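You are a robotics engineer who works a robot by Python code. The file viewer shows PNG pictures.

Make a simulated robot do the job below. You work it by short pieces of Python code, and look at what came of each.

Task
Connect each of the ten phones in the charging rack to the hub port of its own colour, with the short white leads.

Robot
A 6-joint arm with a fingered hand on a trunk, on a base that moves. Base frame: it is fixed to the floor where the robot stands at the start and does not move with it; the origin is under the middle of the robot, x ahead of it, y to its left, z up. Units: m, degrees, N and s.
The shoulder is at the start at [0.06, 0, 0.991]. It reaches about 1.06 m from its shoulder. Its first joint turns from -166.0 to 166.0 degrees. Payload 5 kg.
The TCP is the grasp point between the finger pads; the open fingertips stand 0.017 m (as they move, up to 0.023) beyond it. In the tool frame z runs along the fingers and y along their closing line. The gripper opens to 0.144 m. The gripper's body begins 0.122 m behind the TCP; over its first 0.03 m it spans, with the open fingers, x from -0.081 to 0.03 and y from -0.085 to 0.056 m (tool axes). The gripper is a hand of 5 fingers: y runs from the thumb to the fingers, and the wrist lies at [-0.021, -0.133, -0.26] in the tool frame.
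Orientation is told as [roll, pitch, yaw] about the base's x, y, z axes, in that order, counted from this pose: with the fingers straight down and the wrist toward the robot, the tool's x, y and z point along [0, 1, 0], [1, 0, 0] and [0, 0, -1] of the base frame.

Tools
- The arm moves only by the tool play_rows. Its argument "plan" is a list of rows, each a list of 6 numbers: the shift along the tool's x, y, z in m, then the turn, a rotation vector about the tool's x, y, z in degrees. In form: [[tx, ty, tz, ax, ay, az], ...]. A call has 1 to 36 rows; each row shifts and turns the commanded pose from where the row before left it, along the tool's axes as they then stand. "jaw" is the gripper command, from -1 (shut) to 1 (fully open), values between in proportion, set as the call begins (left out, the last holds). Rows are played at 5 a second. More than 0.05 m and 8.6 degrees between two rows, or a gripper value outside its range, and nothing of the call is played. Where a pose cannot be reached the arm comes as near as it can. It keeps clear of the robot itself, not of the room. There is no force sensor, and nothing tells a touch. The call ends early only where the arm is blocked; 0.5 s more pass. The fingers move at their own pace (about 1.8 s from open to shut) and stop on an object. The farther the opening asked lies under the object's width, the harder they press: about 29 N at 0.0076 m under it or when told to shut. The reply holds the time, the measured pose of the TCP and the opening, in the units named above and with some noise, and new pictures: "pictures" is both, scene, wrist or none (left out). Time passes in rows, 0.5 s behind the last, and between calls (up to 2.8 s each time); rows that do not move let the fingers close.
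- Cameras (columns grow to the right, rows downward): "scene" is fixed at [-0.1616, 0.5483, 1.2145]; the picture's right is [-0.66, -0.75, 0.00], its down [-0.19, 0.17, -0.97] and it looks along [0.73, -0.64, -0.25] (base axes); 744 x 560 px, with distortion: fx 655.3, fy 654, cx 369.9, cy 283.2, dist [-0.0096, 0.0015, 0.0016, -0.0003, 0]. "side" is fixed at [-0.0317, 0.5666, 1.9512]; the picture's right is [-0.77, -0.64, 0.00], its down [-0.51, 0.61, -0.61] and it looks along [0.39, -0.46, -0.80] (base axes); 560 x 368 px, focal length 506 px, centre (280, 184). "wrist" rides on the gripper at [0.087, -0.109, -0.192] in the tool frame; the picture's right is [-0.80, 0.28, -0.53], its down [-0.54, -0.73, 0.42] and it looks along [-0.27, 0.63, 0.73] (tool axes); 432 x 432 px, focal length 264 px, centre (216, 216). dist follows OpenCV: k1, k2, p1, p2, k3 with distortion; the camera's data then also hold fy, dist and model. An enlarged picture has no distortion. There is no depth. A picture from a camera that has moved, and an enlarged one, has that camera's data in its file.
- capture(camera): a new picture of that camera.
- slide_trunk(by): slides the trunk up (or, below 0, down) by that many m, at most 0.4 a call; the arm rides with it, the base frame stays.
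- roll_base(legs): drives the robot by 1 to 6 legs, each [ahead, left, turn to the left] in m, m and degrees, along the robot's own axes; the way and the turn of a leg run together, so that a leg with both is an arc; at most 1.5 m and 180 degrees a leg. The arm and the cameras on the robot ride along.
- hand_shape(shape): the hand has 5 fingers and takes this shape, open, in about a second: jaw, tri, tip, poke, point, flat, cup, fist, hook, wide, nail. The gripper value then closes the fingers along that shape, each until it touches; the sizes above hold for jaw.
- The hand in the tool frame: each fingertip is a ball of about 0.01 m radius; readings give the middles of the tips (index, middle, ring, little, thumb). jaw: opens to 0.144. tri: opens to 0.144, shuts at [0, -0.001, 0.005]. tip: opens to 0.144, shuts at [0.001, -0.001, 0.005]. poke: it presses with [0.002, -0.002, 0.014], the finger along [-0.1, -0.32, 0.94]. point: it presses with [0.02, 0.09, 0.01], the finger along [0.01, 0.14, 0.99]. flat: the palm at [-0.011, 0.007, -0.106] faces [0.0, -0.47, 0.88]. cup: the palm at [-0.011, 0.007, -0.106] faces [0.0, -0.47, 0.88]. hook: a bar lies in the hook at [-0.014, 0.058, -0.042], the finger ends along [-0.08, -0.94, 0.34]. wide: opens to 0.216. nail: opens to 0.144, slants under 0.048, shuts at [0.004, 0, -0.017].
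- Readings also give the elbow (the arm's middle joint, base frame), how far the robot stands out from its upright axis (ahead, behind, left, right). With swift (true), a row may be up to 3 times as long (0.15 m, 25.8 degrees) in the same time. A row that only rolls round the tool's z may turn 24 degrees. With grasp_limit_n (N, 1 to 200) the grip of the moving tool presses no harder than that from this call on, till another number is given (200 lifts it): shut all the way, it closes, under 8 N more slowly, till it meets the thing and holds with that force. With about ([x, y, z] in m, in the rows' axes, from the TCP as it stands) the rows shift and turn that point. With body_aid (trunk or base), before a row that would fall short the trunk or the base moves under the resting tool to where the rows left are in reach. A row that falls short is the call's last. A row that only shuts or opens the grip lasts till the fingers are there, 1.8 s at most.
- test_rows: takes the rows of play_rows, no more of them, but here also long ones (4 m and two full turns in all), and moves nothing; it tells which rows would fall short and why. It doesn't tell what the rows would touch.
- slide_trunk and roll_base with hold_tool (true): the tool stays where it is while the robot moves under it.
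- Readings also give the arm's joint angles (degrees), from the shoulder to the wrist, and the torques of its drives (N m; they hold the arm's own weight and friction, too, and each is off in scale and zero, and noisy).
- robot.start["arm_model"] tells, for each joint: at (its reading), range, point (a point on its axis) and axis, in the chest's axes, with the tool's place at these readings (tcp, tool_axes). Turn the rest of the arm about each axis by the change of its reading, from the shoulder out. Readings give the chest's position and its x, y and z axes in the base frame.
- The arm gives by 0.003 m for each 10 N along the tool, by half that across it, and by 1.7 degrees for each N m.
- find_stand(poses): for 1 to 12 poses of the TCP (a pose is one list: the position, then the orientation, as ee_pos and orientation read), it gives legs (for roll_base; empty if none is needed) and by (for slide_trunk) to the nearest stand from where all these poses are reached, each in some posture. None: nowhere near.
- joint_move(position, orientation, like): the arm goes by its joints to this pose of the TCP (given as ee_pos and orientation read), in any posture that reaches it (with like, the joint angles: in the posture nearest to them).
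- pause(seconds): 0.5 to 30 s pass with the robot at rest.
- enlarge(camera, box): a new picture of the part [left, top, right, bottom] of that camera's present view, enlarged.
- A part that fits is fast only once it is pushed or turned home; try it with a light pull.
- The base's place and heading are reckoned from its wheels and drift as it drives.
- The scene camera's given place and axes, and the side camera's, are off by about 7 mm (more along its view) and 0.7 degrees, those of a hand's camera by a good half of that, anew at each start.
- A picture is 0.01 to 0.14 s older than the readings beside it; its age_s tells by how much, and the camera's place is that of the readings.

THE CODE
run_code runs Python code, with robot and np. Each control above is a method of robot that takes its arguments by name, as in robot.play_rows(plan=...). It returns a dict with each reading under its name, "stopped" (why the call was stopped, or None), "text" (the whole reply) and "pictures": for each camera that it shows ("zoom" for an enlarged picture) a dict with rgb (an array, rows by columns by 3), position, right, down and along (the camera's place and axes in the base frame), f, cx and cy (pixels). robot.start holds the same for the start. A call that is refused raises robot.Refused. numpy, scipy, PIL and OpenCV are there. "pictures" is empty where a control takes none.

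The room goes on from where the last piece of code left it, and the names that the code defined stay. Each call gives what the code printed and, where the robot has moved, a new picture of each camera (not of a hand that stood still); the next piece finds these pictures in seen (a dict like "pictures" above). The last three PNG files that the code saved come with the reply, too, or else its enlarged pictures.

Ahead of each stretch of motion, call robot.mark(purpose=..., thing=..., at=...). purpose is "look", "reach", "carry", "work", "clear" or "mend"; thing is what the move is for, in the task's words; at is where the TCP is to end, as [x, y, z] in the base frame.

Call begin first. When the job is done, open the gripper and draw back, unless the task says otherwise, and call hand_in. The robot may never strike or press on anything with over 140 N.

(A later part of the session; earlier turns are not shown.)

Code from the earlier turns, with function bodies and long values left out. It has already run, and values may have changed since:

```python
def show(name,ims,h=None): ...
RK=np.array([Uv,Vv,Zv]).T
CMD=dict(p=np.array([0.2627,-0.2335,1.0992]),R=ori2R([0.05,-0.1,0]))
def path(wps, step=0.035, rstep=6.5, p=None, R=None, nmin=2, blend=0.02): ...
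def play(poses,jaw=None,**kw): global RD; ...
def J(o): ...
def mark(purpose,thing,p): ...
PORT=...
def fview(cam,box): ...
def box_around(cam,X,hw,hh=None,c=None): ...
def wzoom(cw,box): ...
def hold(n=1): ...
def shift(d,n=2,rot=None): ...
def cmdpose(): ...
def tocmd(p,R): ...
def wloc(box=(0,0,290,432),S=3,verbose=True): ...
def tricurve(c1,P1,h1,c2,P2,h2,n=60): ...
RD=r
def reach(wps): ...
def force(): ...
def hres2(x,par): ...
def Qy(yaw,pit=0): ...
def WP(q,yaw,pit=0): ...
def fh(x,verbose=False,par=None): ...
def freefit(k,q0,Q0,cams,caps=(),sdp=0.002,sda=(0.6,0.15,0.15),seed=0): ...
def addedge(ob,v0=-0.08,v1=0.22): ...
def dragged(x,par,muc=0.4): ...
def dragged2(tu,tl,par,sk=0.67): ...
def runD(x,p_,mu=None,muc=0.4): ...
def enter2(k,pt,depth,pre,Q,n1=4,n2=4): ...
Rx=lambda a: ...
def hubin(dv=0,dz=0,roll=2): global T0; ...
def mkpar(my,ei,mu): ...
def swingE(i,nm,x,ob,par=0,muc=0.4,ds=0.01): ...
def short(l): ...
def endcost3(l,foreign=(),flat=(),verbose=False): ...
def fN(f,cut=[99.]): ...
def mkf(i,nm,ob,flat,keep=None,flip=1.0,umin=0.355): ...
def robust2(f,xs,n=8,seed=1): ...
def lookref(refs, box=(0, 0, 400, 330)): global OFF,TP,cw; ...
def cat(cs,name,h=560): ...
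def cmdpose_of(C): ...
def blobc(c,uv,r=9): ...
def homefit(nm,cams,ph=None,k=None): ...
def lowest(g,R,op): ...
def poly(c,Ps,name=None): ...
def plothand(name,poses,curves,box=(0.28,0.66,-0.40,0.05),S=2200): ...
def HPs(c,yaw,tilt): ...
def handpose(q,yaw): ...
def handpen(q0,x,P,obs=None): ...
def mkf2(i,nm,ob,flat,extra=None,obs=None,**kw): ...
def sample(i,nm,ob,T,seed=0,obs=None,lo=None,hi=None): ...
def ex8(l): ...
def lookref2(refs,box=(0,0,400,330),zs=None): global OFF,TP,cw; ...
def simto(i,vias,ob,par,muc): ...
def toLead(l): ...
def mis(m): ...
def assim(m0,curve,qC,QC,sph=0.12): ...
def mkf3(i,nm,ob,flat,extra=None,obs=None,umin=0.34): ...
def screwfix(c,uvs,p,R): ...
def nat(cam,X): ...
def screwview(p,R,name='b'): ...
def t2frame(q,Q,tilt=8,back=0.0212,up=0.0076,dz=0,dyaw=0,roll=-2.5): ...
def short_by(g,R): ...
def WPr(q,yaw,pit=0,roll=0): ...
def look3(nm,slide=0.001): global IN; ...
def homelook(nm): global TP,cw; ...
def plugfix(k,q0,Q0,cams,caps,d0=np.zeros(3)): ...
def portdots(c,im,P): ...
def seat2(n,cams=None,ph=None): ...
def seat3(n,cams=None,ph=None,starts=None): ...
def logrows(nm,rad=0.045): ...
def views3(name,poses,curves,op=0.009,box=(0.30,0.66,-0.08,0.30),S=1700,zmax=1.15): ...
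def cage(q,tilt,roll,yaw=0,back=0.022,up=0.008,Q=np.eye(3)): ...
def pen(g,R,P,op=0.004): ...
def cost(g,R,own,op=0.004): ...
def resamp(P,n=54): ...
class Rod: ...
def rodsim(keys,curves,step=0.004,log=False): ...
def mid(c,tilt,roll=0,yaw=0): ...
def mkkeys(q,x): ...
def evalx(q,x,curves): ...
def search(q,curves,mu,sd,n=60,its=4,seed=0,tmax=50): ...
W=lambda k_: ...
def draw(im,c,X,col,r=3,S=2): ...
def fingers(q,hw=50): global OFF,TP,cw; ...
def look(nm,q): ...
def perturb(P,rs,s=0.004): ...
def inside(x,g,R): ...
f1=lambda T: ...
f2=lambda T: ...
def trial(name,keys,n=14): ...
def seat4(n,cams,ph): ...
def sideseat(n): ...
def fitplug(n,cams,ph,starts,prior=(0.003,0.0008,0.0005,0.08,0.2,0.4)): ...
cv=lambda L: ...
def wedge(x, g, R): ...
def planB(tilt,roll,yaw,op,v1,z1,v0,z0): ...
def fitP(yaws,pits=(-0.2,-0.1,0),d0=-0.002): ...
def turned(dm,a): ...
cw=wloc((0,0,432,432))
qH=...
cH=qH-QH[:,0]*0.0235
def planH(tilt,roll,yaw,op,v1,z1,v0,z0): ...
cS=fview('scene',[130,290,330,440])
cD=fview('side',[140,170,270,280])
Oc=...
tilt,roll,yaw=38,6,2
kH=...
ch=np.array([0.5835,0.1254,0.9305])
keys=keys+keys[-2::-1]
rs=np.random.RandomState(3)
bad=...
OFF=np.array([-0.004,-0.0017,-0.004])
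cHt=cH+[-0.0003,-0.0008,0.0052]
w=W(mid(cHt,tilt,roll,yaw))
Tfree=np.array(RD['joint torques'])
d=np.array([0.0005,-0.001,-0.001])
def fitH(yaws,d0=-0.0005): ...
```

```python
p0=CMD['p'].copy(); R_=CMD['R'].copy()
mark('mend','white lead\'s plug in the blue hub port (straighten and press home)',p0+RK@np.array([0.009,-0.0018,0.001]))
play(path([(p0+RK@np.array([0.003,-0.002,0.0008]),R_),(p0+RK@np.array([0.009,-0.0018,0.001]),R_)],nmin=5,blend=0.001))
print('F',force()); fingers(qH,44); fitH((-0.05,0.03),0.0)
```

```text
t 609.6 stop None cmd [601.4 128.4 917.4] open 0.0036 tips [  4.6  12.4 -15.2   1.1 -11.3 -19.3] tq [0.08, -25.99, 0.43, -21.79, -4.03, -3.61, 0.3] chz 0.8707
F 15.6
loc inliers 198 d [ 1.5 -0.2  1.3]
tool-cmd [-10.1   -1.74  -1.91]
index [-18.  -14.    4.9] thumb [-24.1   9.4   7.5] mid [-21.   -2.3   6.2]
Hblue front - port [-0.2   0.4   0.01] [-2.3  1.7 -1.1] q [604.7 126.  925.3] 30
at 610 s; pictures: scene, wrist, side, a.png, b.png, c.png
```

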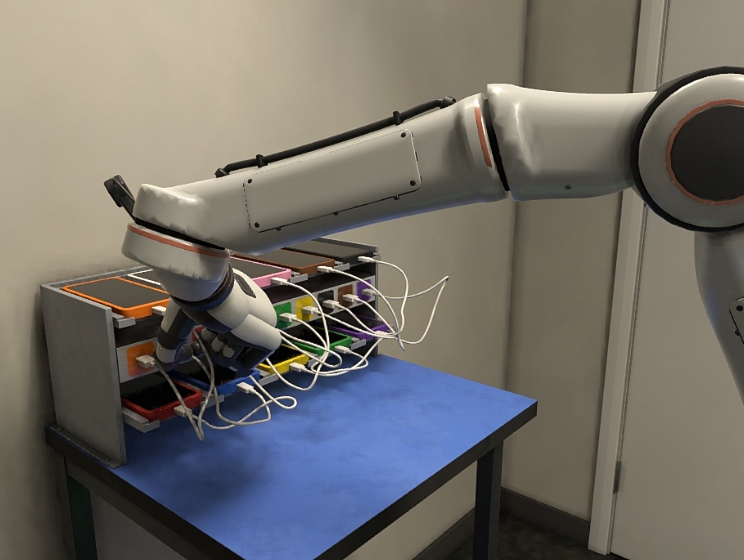

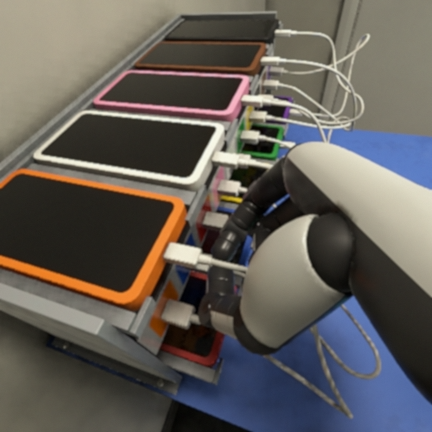

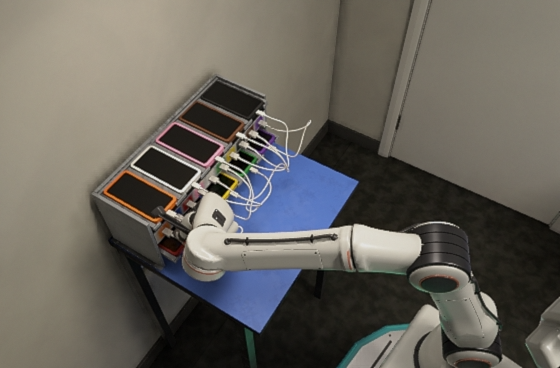

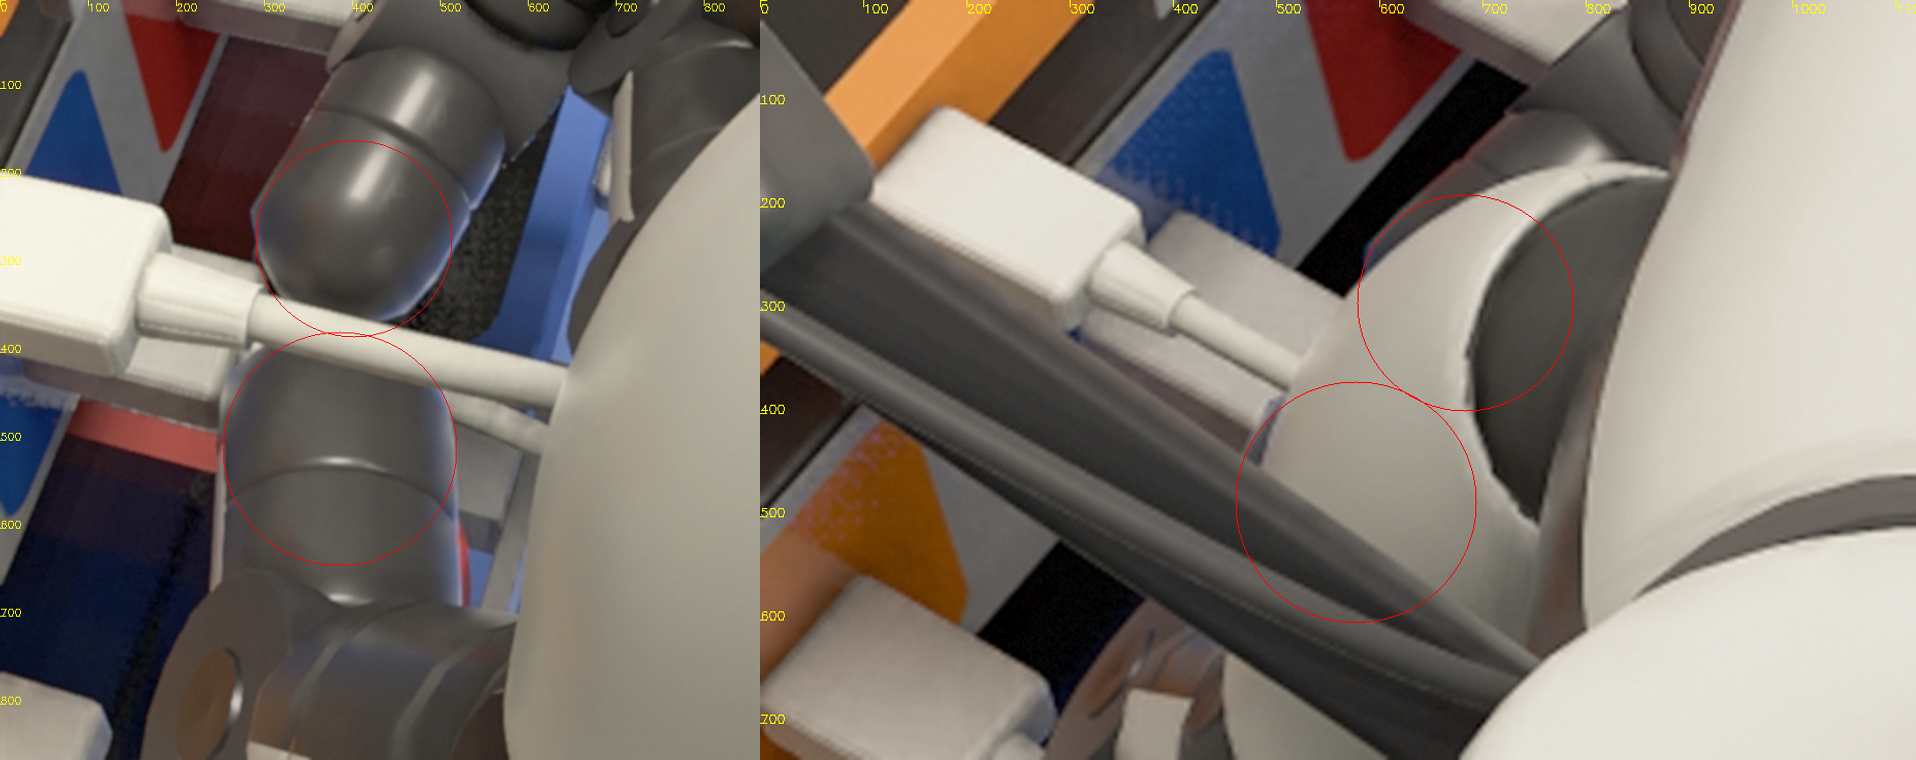

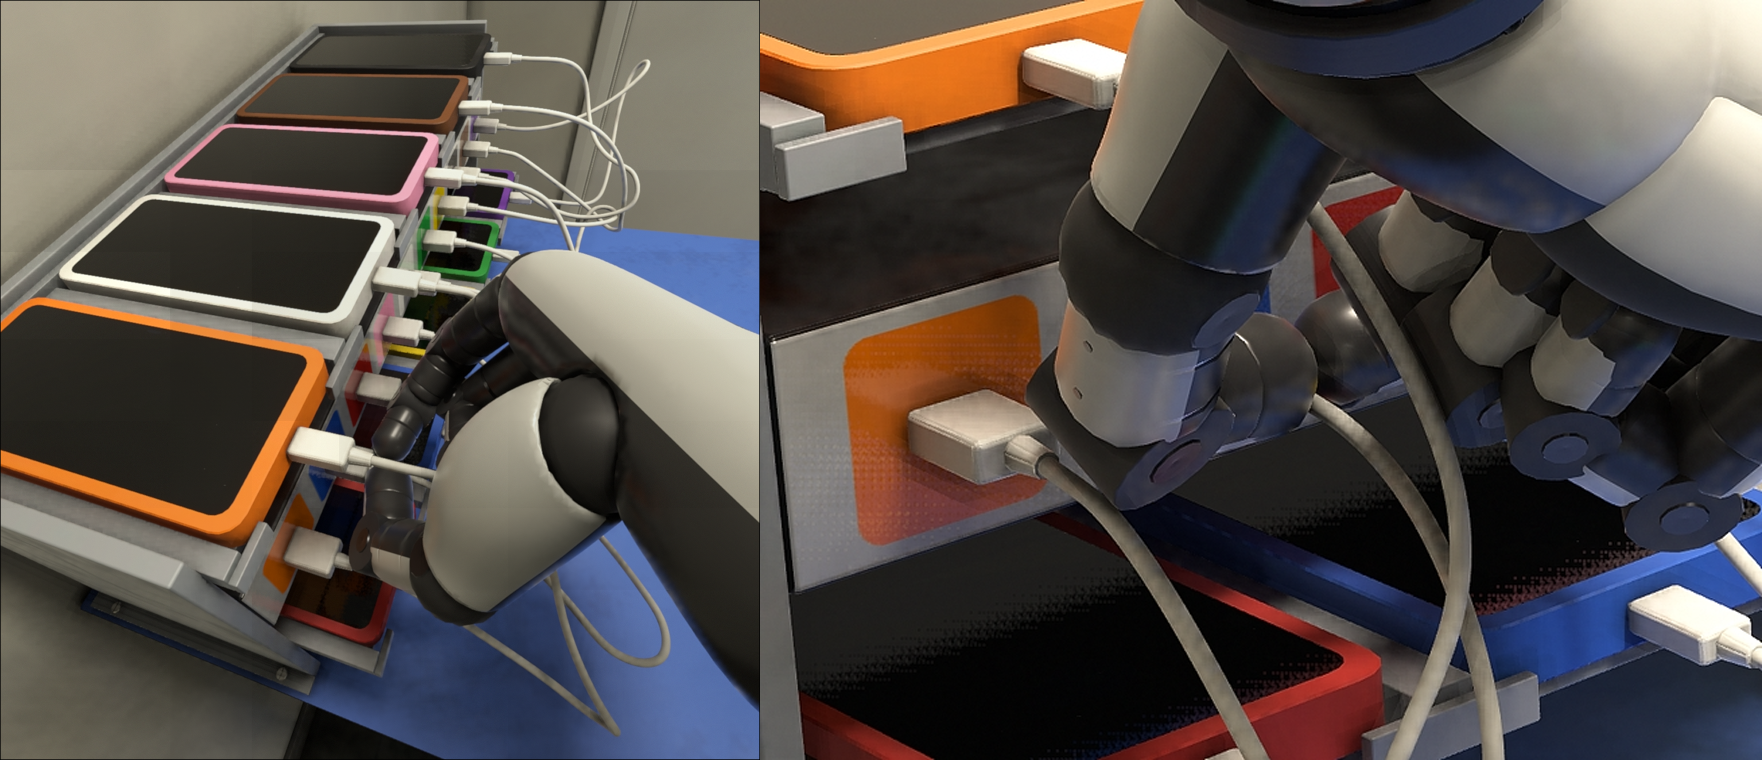

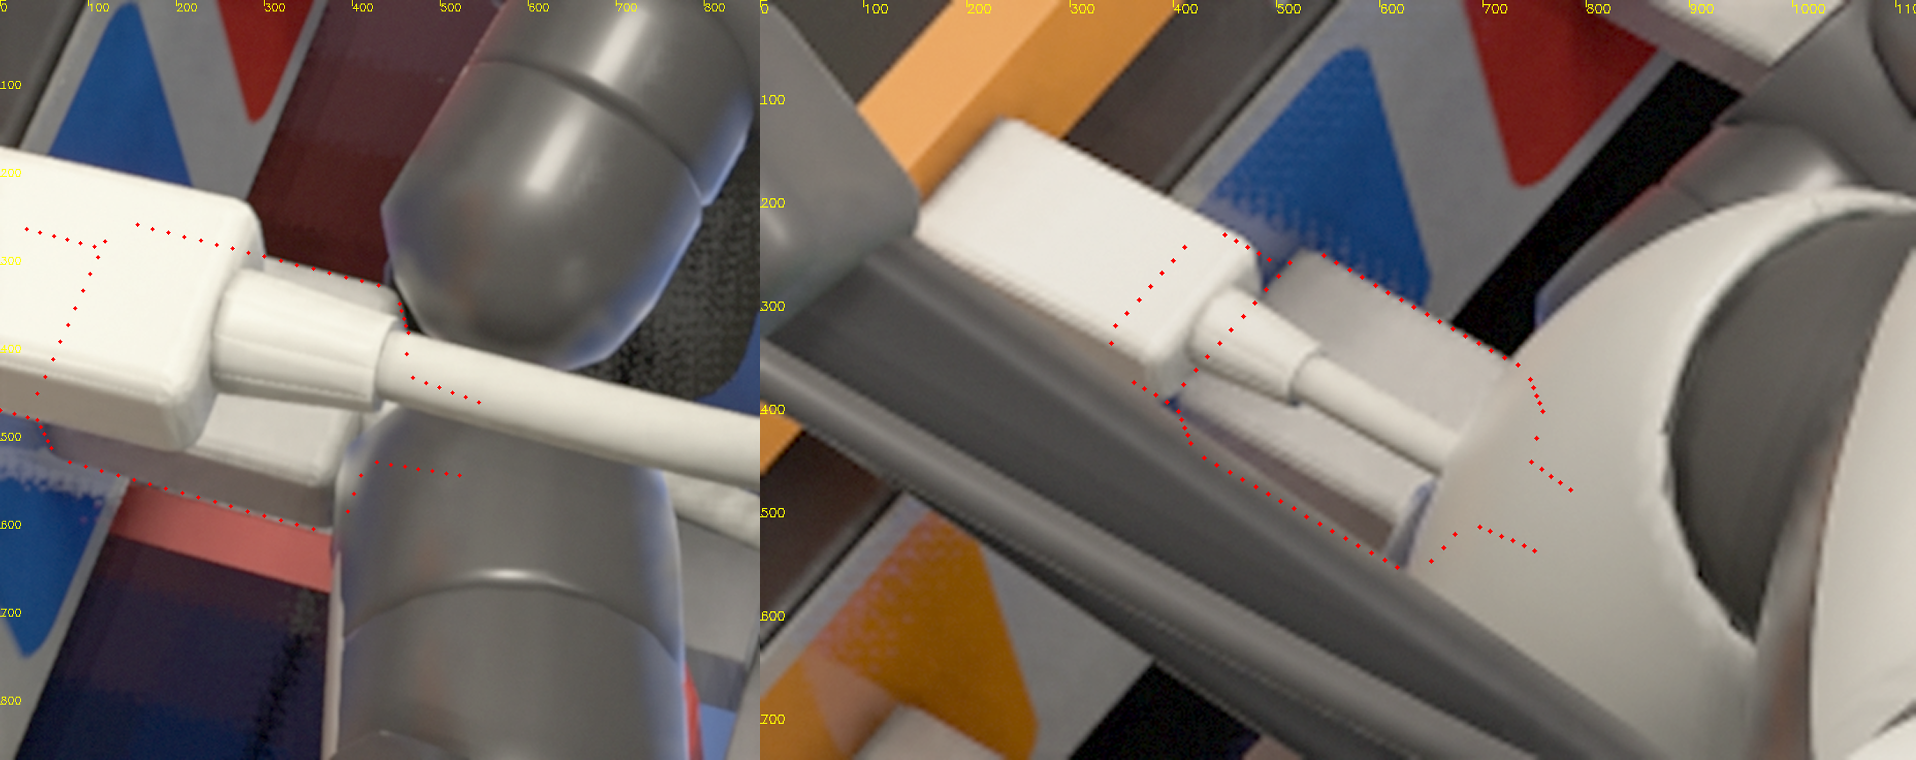

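```python
import inspect
print(list(PORT.keys()))
print(cmdpose())
```

```text
['Porange', 'Pwhite', 'Ppink', 'Pbrown', 'Pblack', 'Horange', 'Hblue', 'Hred', 'Hpink', 'Hwhite', 'Hgreen', 'Hyellow', 'Hblack', 'Hbrown', 'Hpurple', 'Pred', 'Pblue', 'Pyellow', 'Pgreen', 'Ppurple']
(array([0.6014, 0.1284, 0.9174]), array([[ 0.7866,  0.0349,  0.6165],
       [-0.0103, -0.9975,  0.0695],
       [ 0.6174, -0.061 , -0.7843]]))
at 610 s; pictures: none, as the robot has not moved
```

```python
mark('work','blue lead plug in the hub',CMD['p']+RK@np.array([-0.0095,-0.0012,-0.001]))
play(shift([-0.0095,-0.0012,-0.001],4))
print(force())
fingers(qH,44); fitH((-0.05,0.03),0.0)
```

```text
t 610.8 stop None cmd [591.9 127.1 916.4] open 0.0012 tips [  5.1   8.7 -16.7   4.3  -9.9 -19.4] tq [1.85, -25.58, 0.08, -17.99, -2.53, -0.34, -0.14] chz 0.8711
-1.8
loc inliers 197 d [ 0.6 -0.4  2.1]
tool-cmd [-4.41 -0.59 -3.2 ]
index [-22.4 -10.5   4.4] thumb [-25.5   7.9   7.2] mid [-23.9  -1.3   5.8]
Hblue front - port [-0.31  0.27  0.01] [-3.5 -1.7  1.5] q [604.6 125.4 924.7] 35
at 611 s; pictures: scene, wrist, side, a.png, b.png, c.png
```

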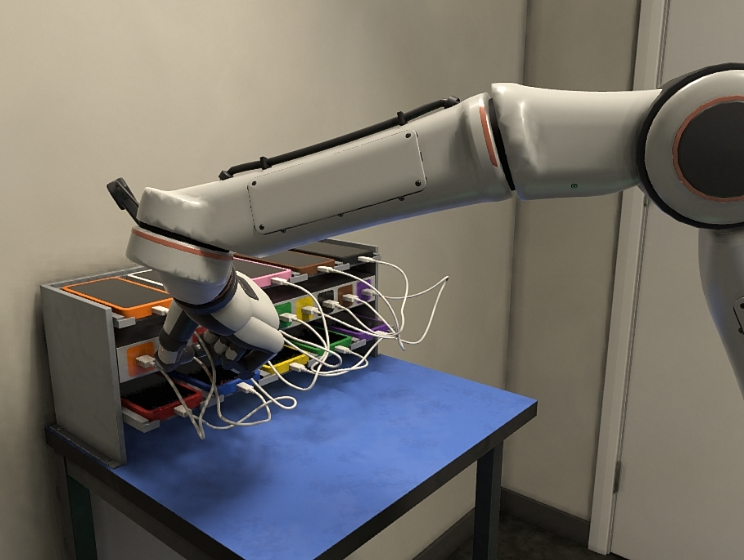

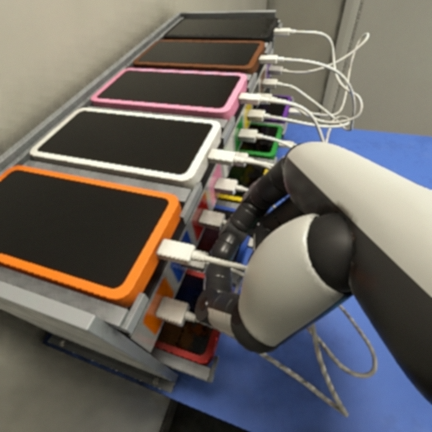

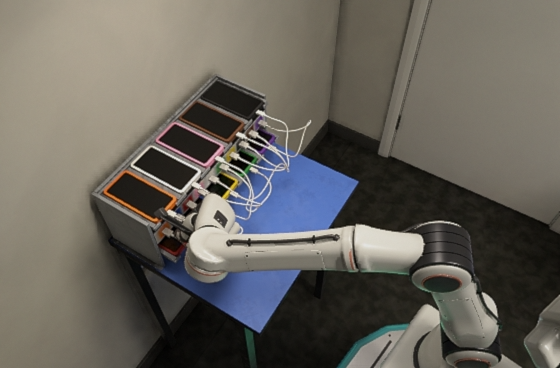

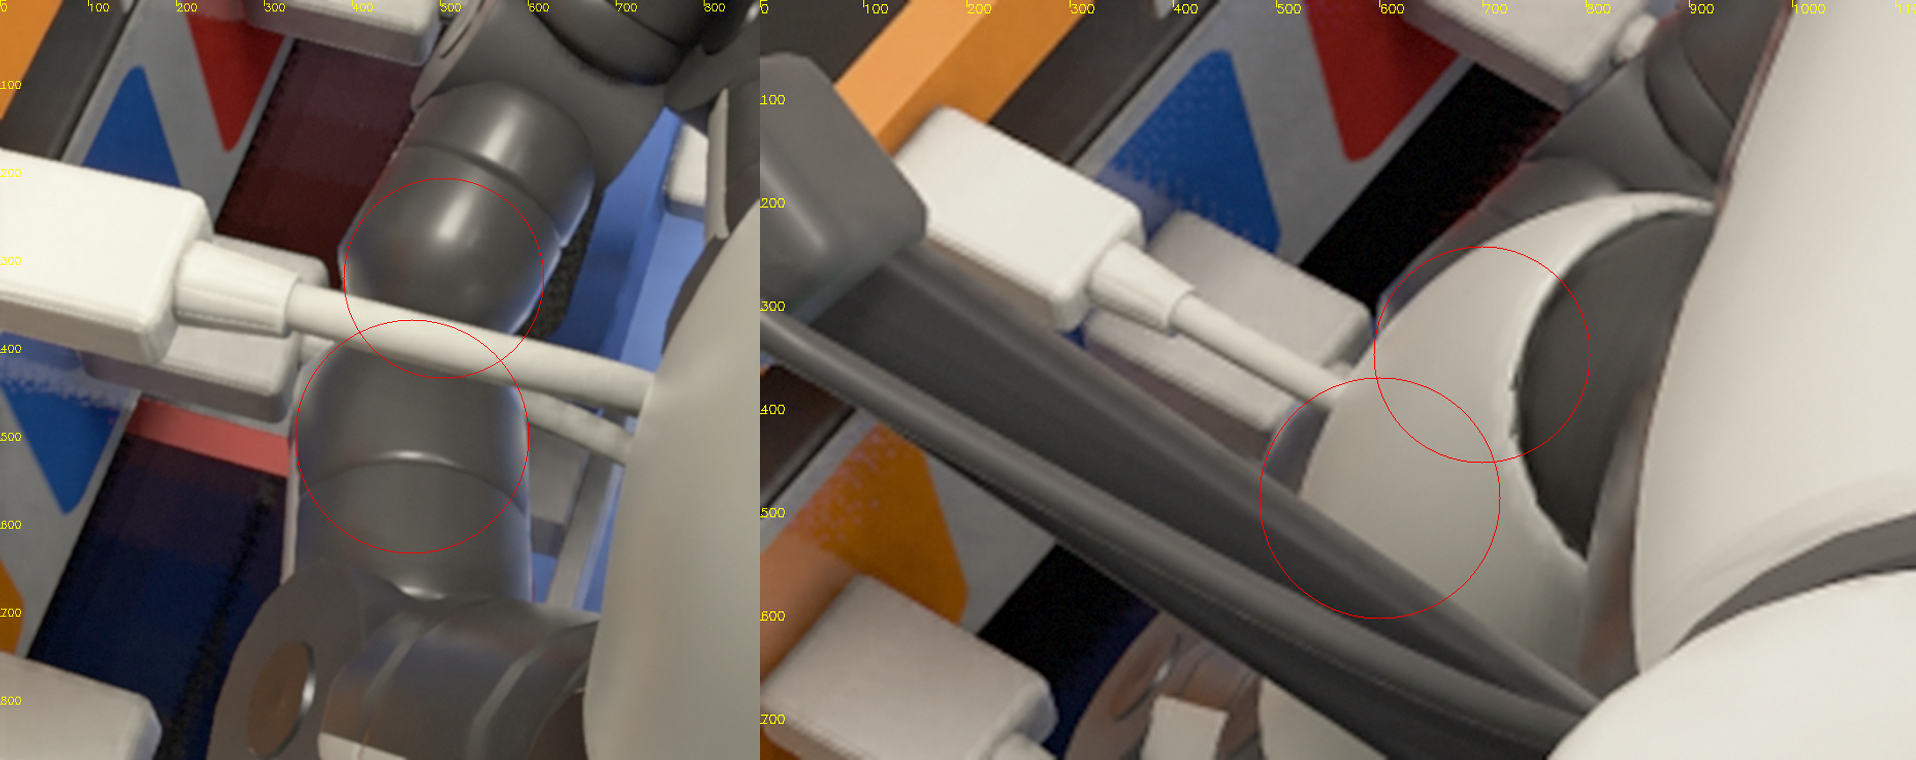

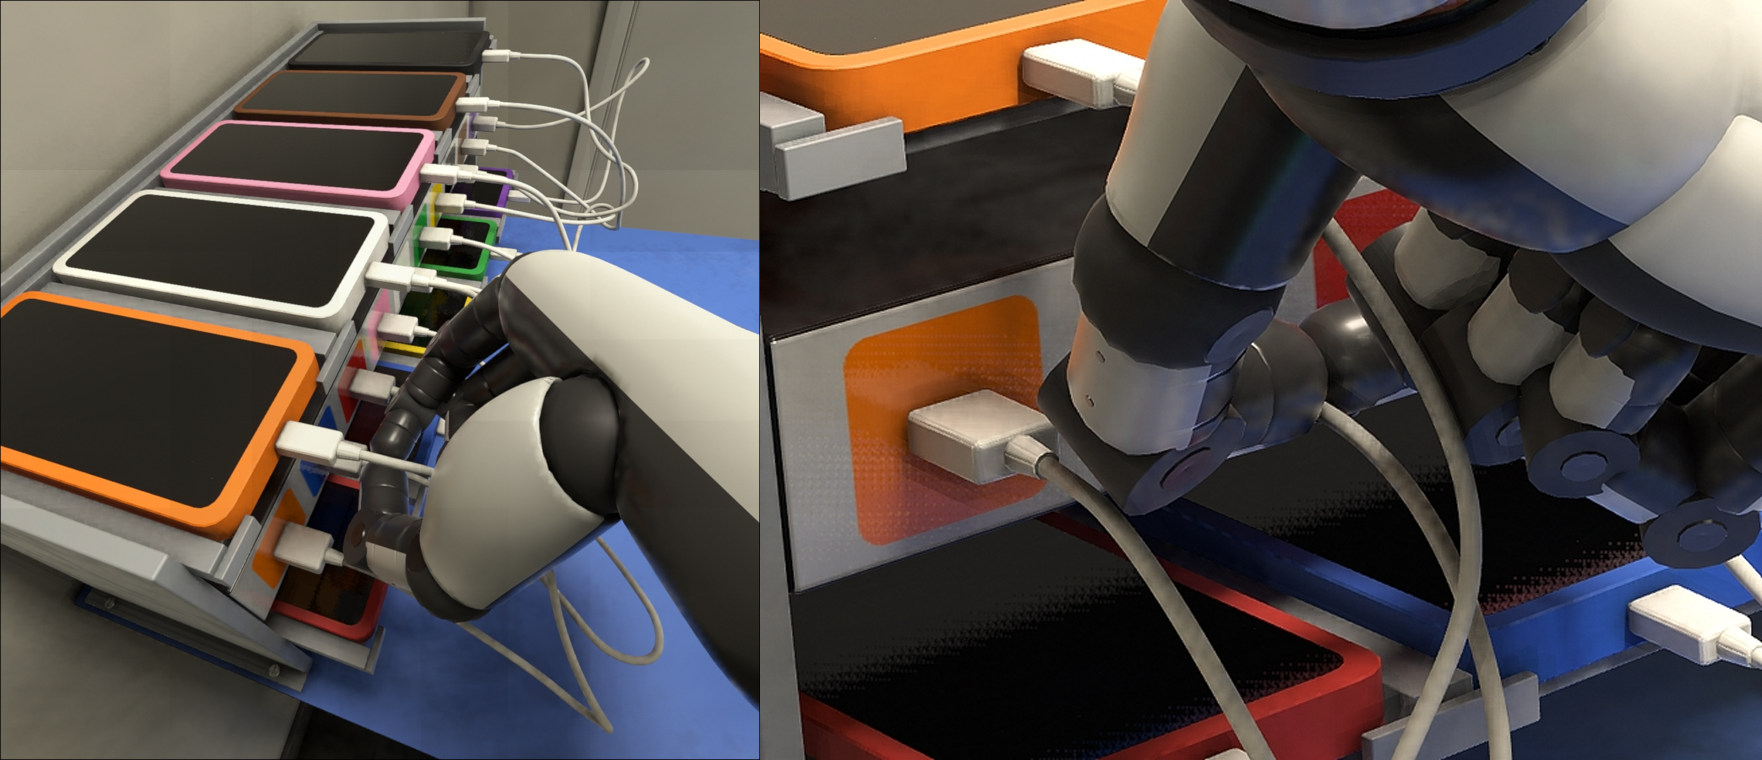

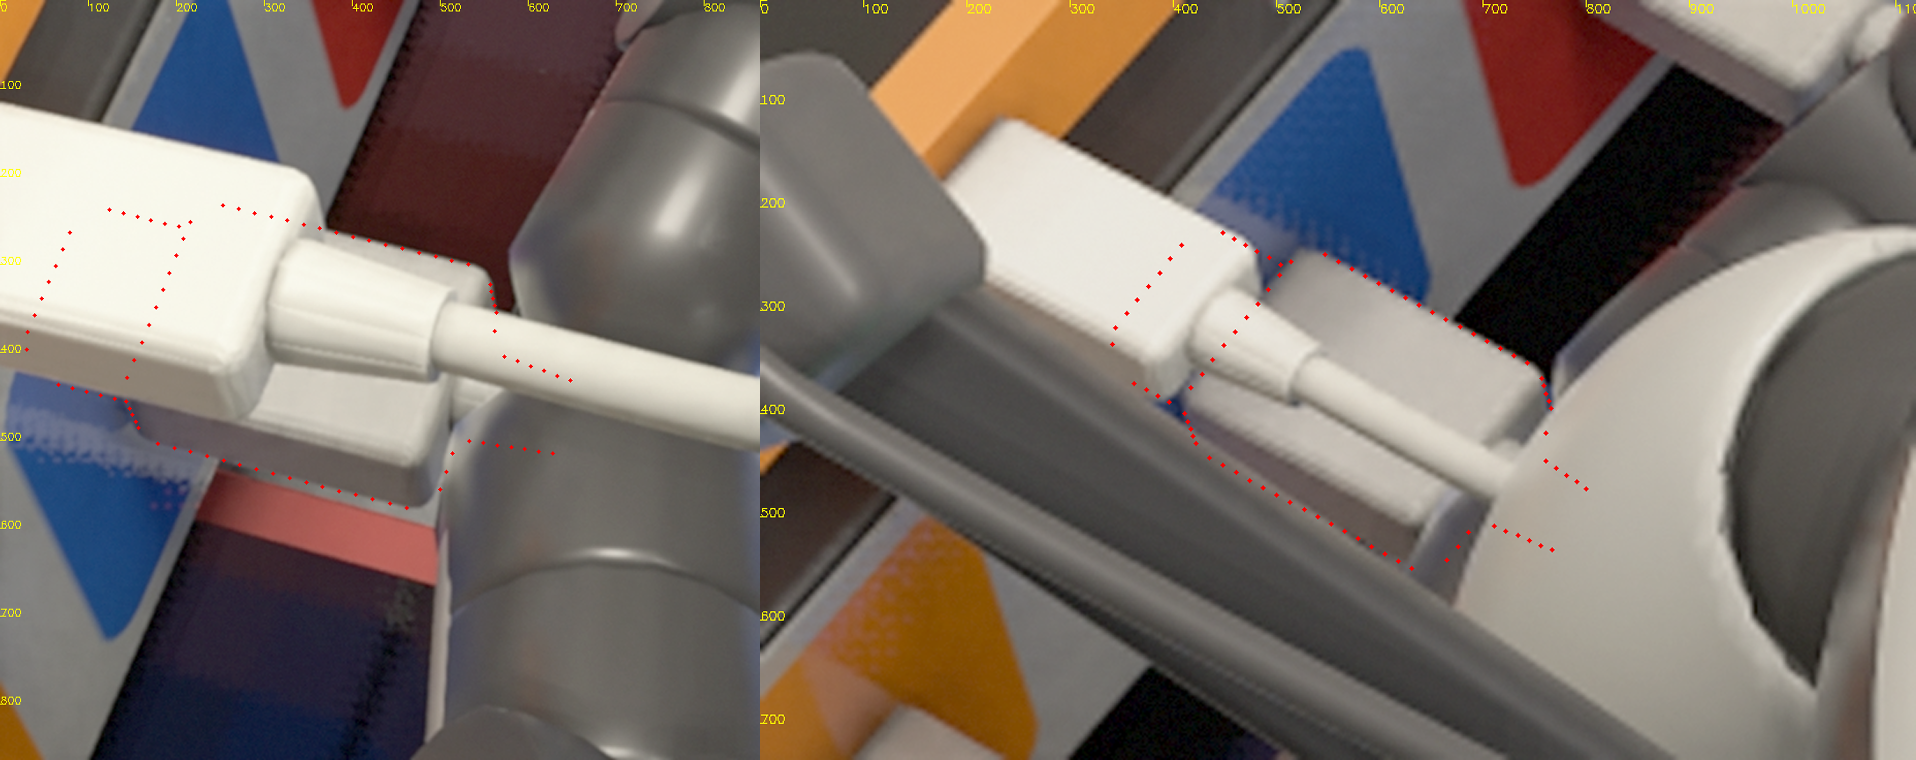

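```python
print(qH,cHt,OFF)
w1=W(mid(cHt+np.array([-0.018,0.0005,0.007]),38,6,2))
w2=W(mid((0.519,0.1365,0.956),38,6,2))
print(np.round(w1[0]-cmdpose()[0],4),np.round(w2[0]-cmdpose()[0],4),reach([w1,w2]))
mark('clear','blue lead plug in the hub',tocmd(*w2)[0])
play(hold(1)+path([tocmd(*w1)],step=0.01,nmin=3),jaw=J(0.012))
print(force())
fingers(qH,60)
```

```text
[0.6041 0.1271 0.9246] [0.5804 0.1287 0.9291] [-0.004  -0.0017 -0.004 ]
[-0.018   0.0045  0.008 ] [-0.0614  0.0118  0.0279] ok
t 612.6 stop None cmd [573.9 131.7 924.4] open 0.0132 tips [  3.9  16.9 -16.7   3.5 -17.5 -18.1] tq [0.99, -23.67, -0.31, -19.49, -2.7, -0.73, -0.11] chz 0.8711
1.0
loc inliers 207 d [1.6 0.1 0.2]
tool-cmd [-4.44 -1.62 -3.58]
index [-41.1 -15.2  10.7] thumb [-43.7  19.1  13.7] mid [-42.4   2.   12.2]
at 613 s; pictures: scene, wrist, side, a.png, b.png
```

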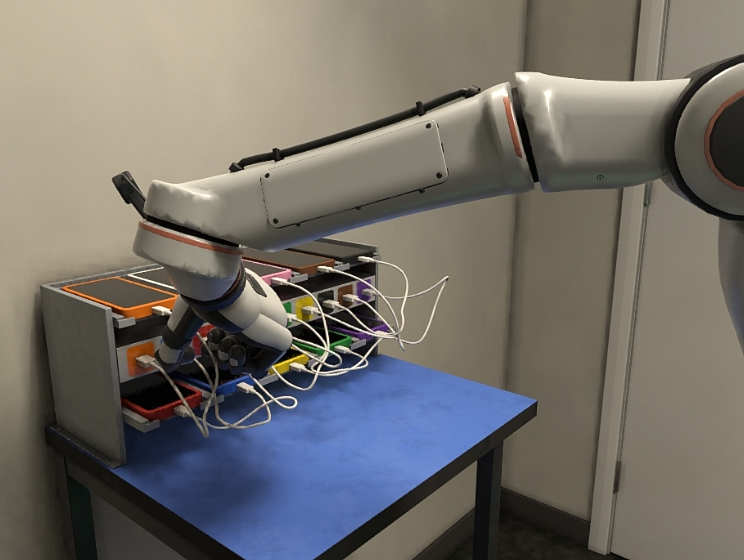

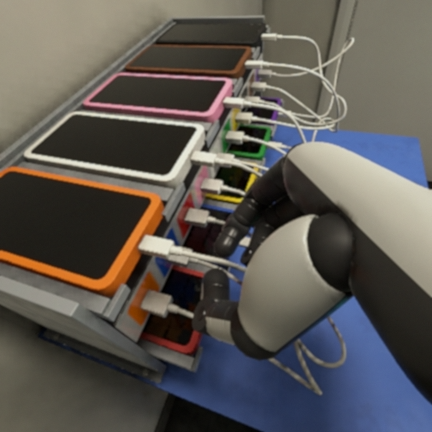

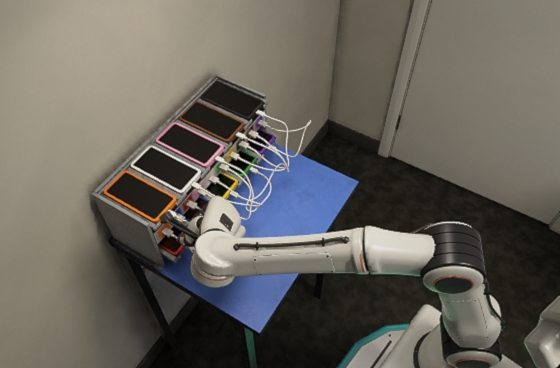

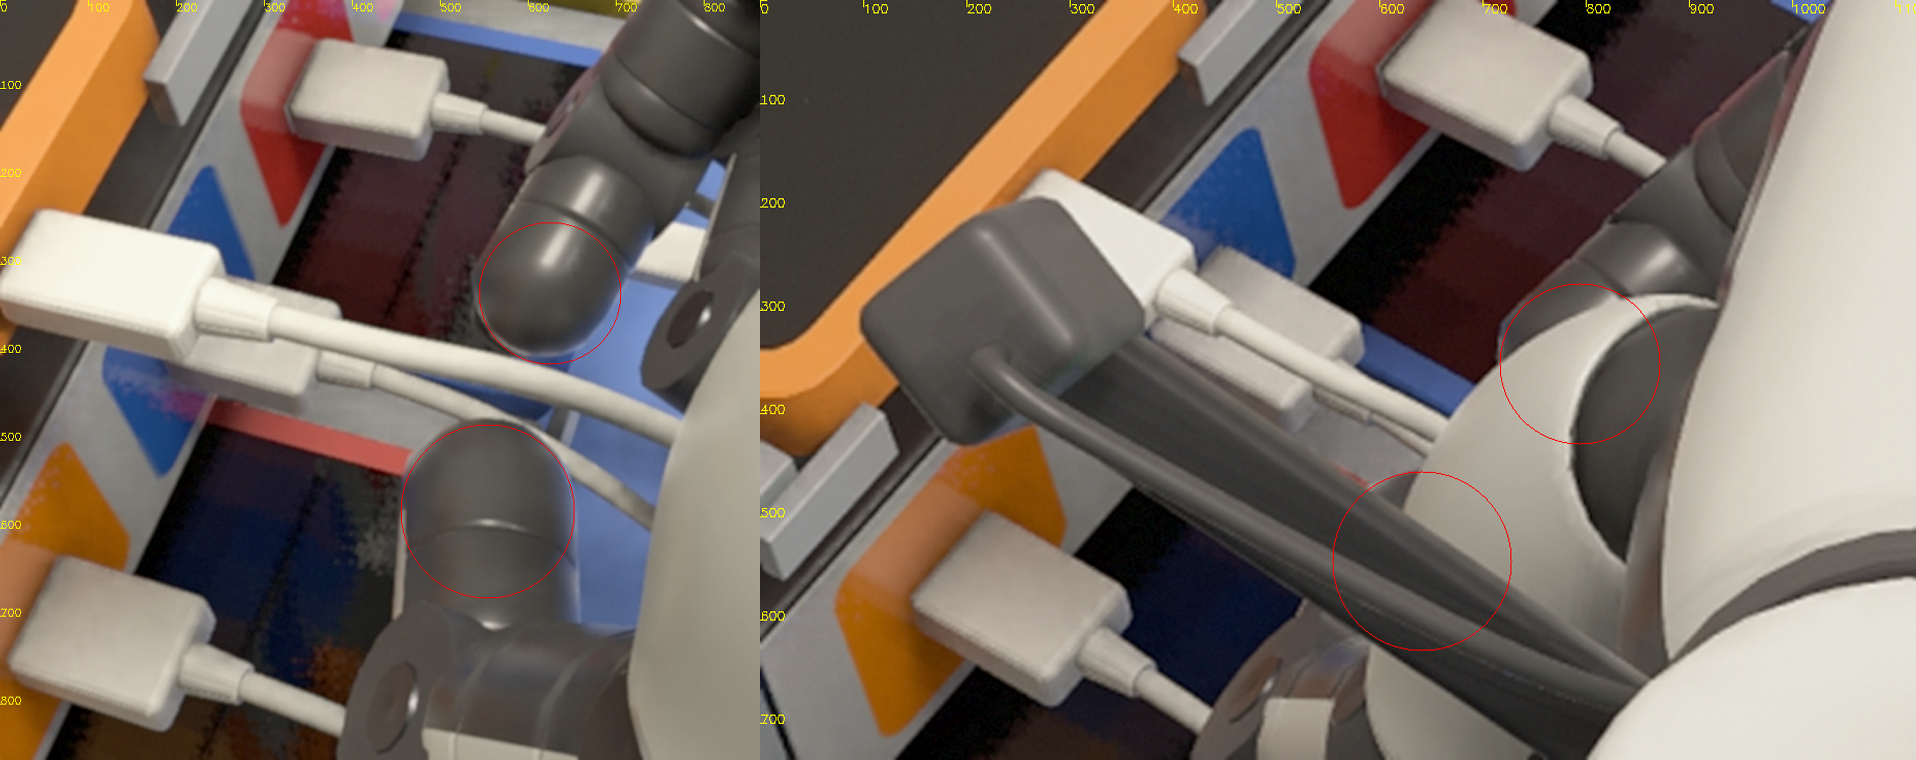

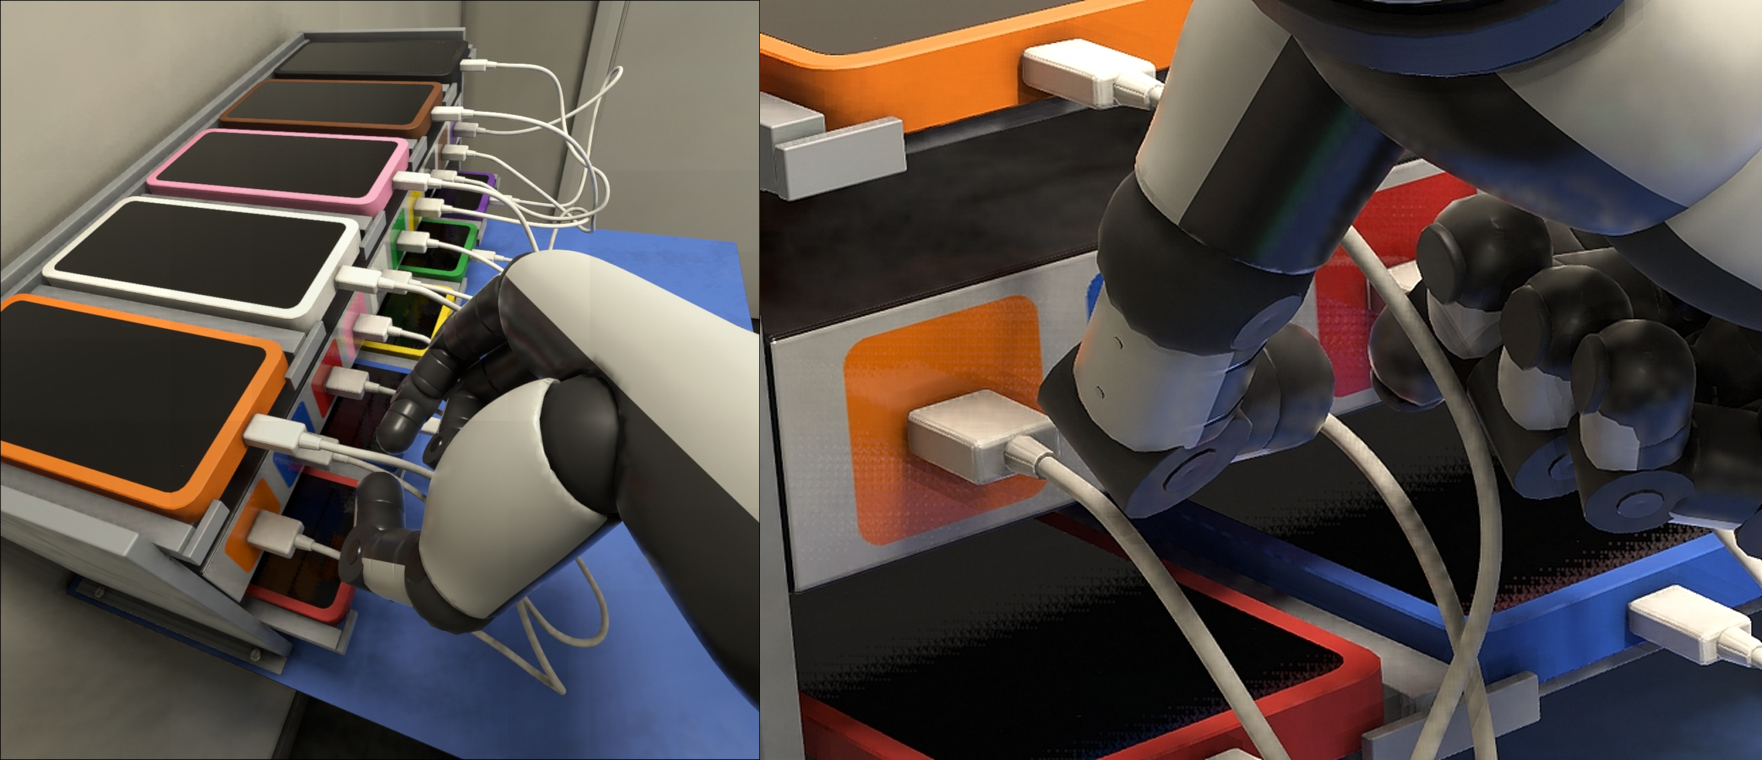

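```python
play(path([tocmd(*w2)],step=0.016,nmin=3),jaw=J(0.026))
print(force())
cw=wloc((0,0,432,432)); c0=np.array([0.53,0.12,0.94])
show('a',[fview('scene',box_around('scene',c0,80)),fview('side',box_around('side',c0,50))],760); show('b',[cw],900)
```

```text
t 613.8 stop None cmd [530.5 138.9 944.3] open 0.0242 tips [  2.9  23.4 -15.5   3.5 -25.4 -19. ] tq [0.95, -21.82, 0.42, -18.57, -2.72, -0.75, -0.17] chz 0.8711
0.3
loc inliers 221 d [ 3.1 -1.2 -0.5]
at 614 s; pictures: scene, wrist, side, b.png
```

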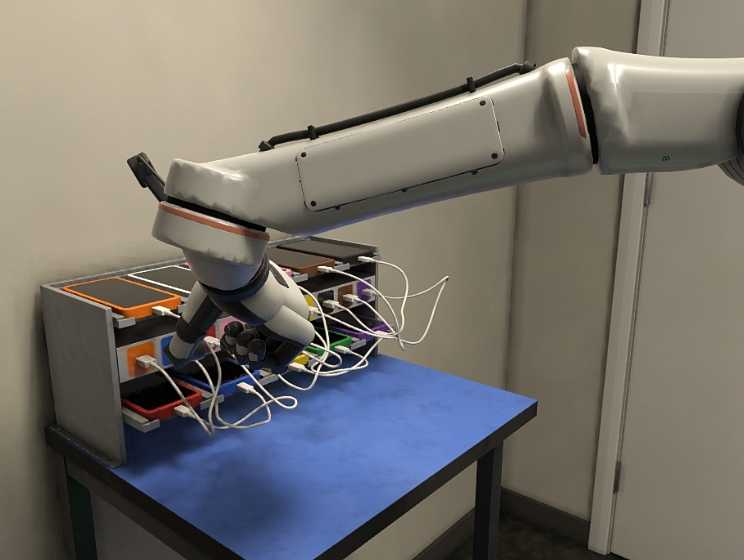

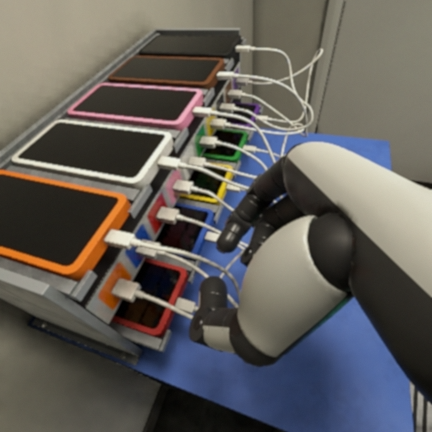

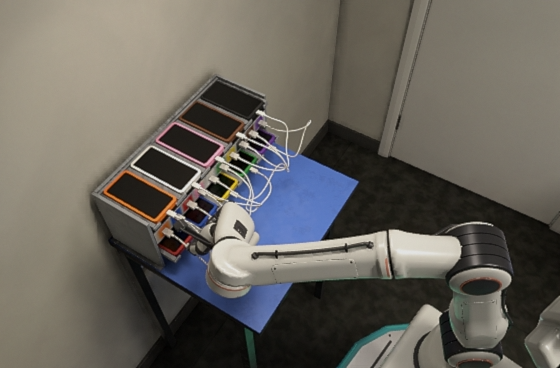

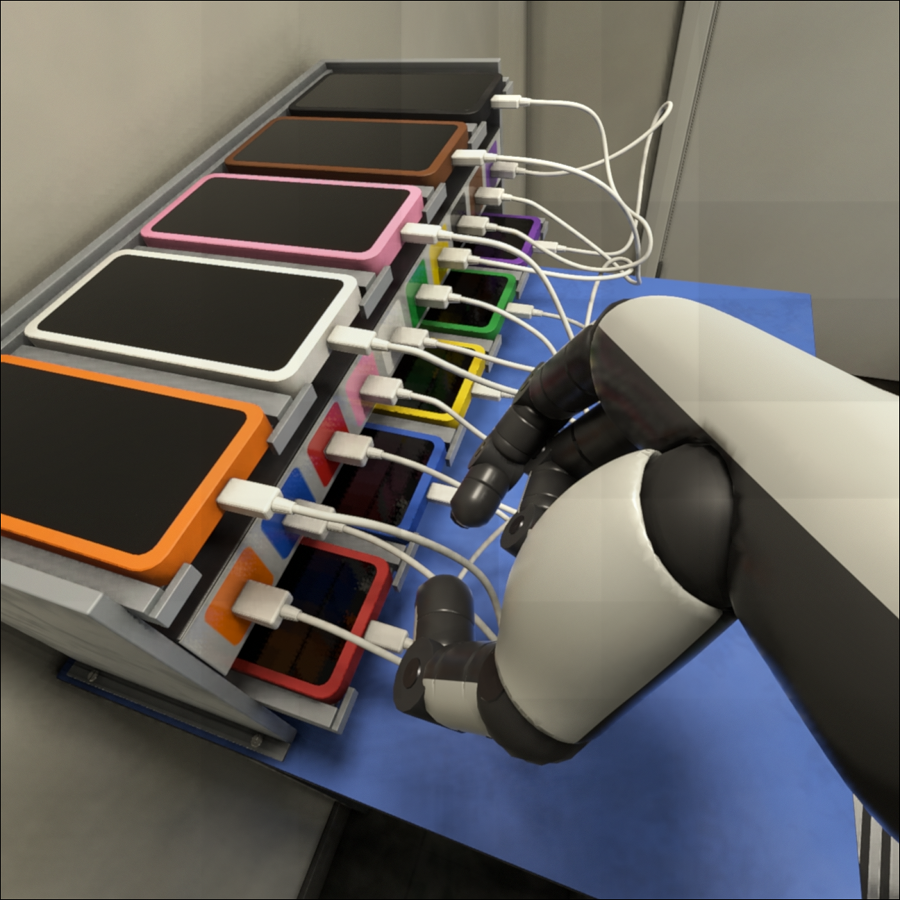

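```python
c0=np.array([0.52,0.10,0.93])
show('d',[fview('scene',box_around('scene',c0,75)),fview('side',box_around('side',c0,50))],900)
```

```text
at 614 s; pictures: none, as the robot has not moved
```

View /tmp/d.png

```text
The path /tmp/d.png does not exist. Please provide a valid path.
```

```python
import os
print(os.getcwd(),[(f,os.path.getsize(f),os.path.getmtime(f)) for f in ('a.png','b.png','d.png')])
i1=fview('scene',box_around('scene',c0,75)); i2=fview('side',box_around('side',c0,50)); print(i1['rgb'].shape,i2['rgb'].shape)
show('e',[i1],900); show('f',[i2],900)
```

```text
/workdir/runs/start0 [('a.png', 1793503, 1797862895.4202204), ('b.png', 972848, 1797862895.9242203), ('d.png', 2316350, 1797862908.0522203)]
(564, 744, 3) (368, 560, 3)
at 614 s; pictures: e.png, f.png
```

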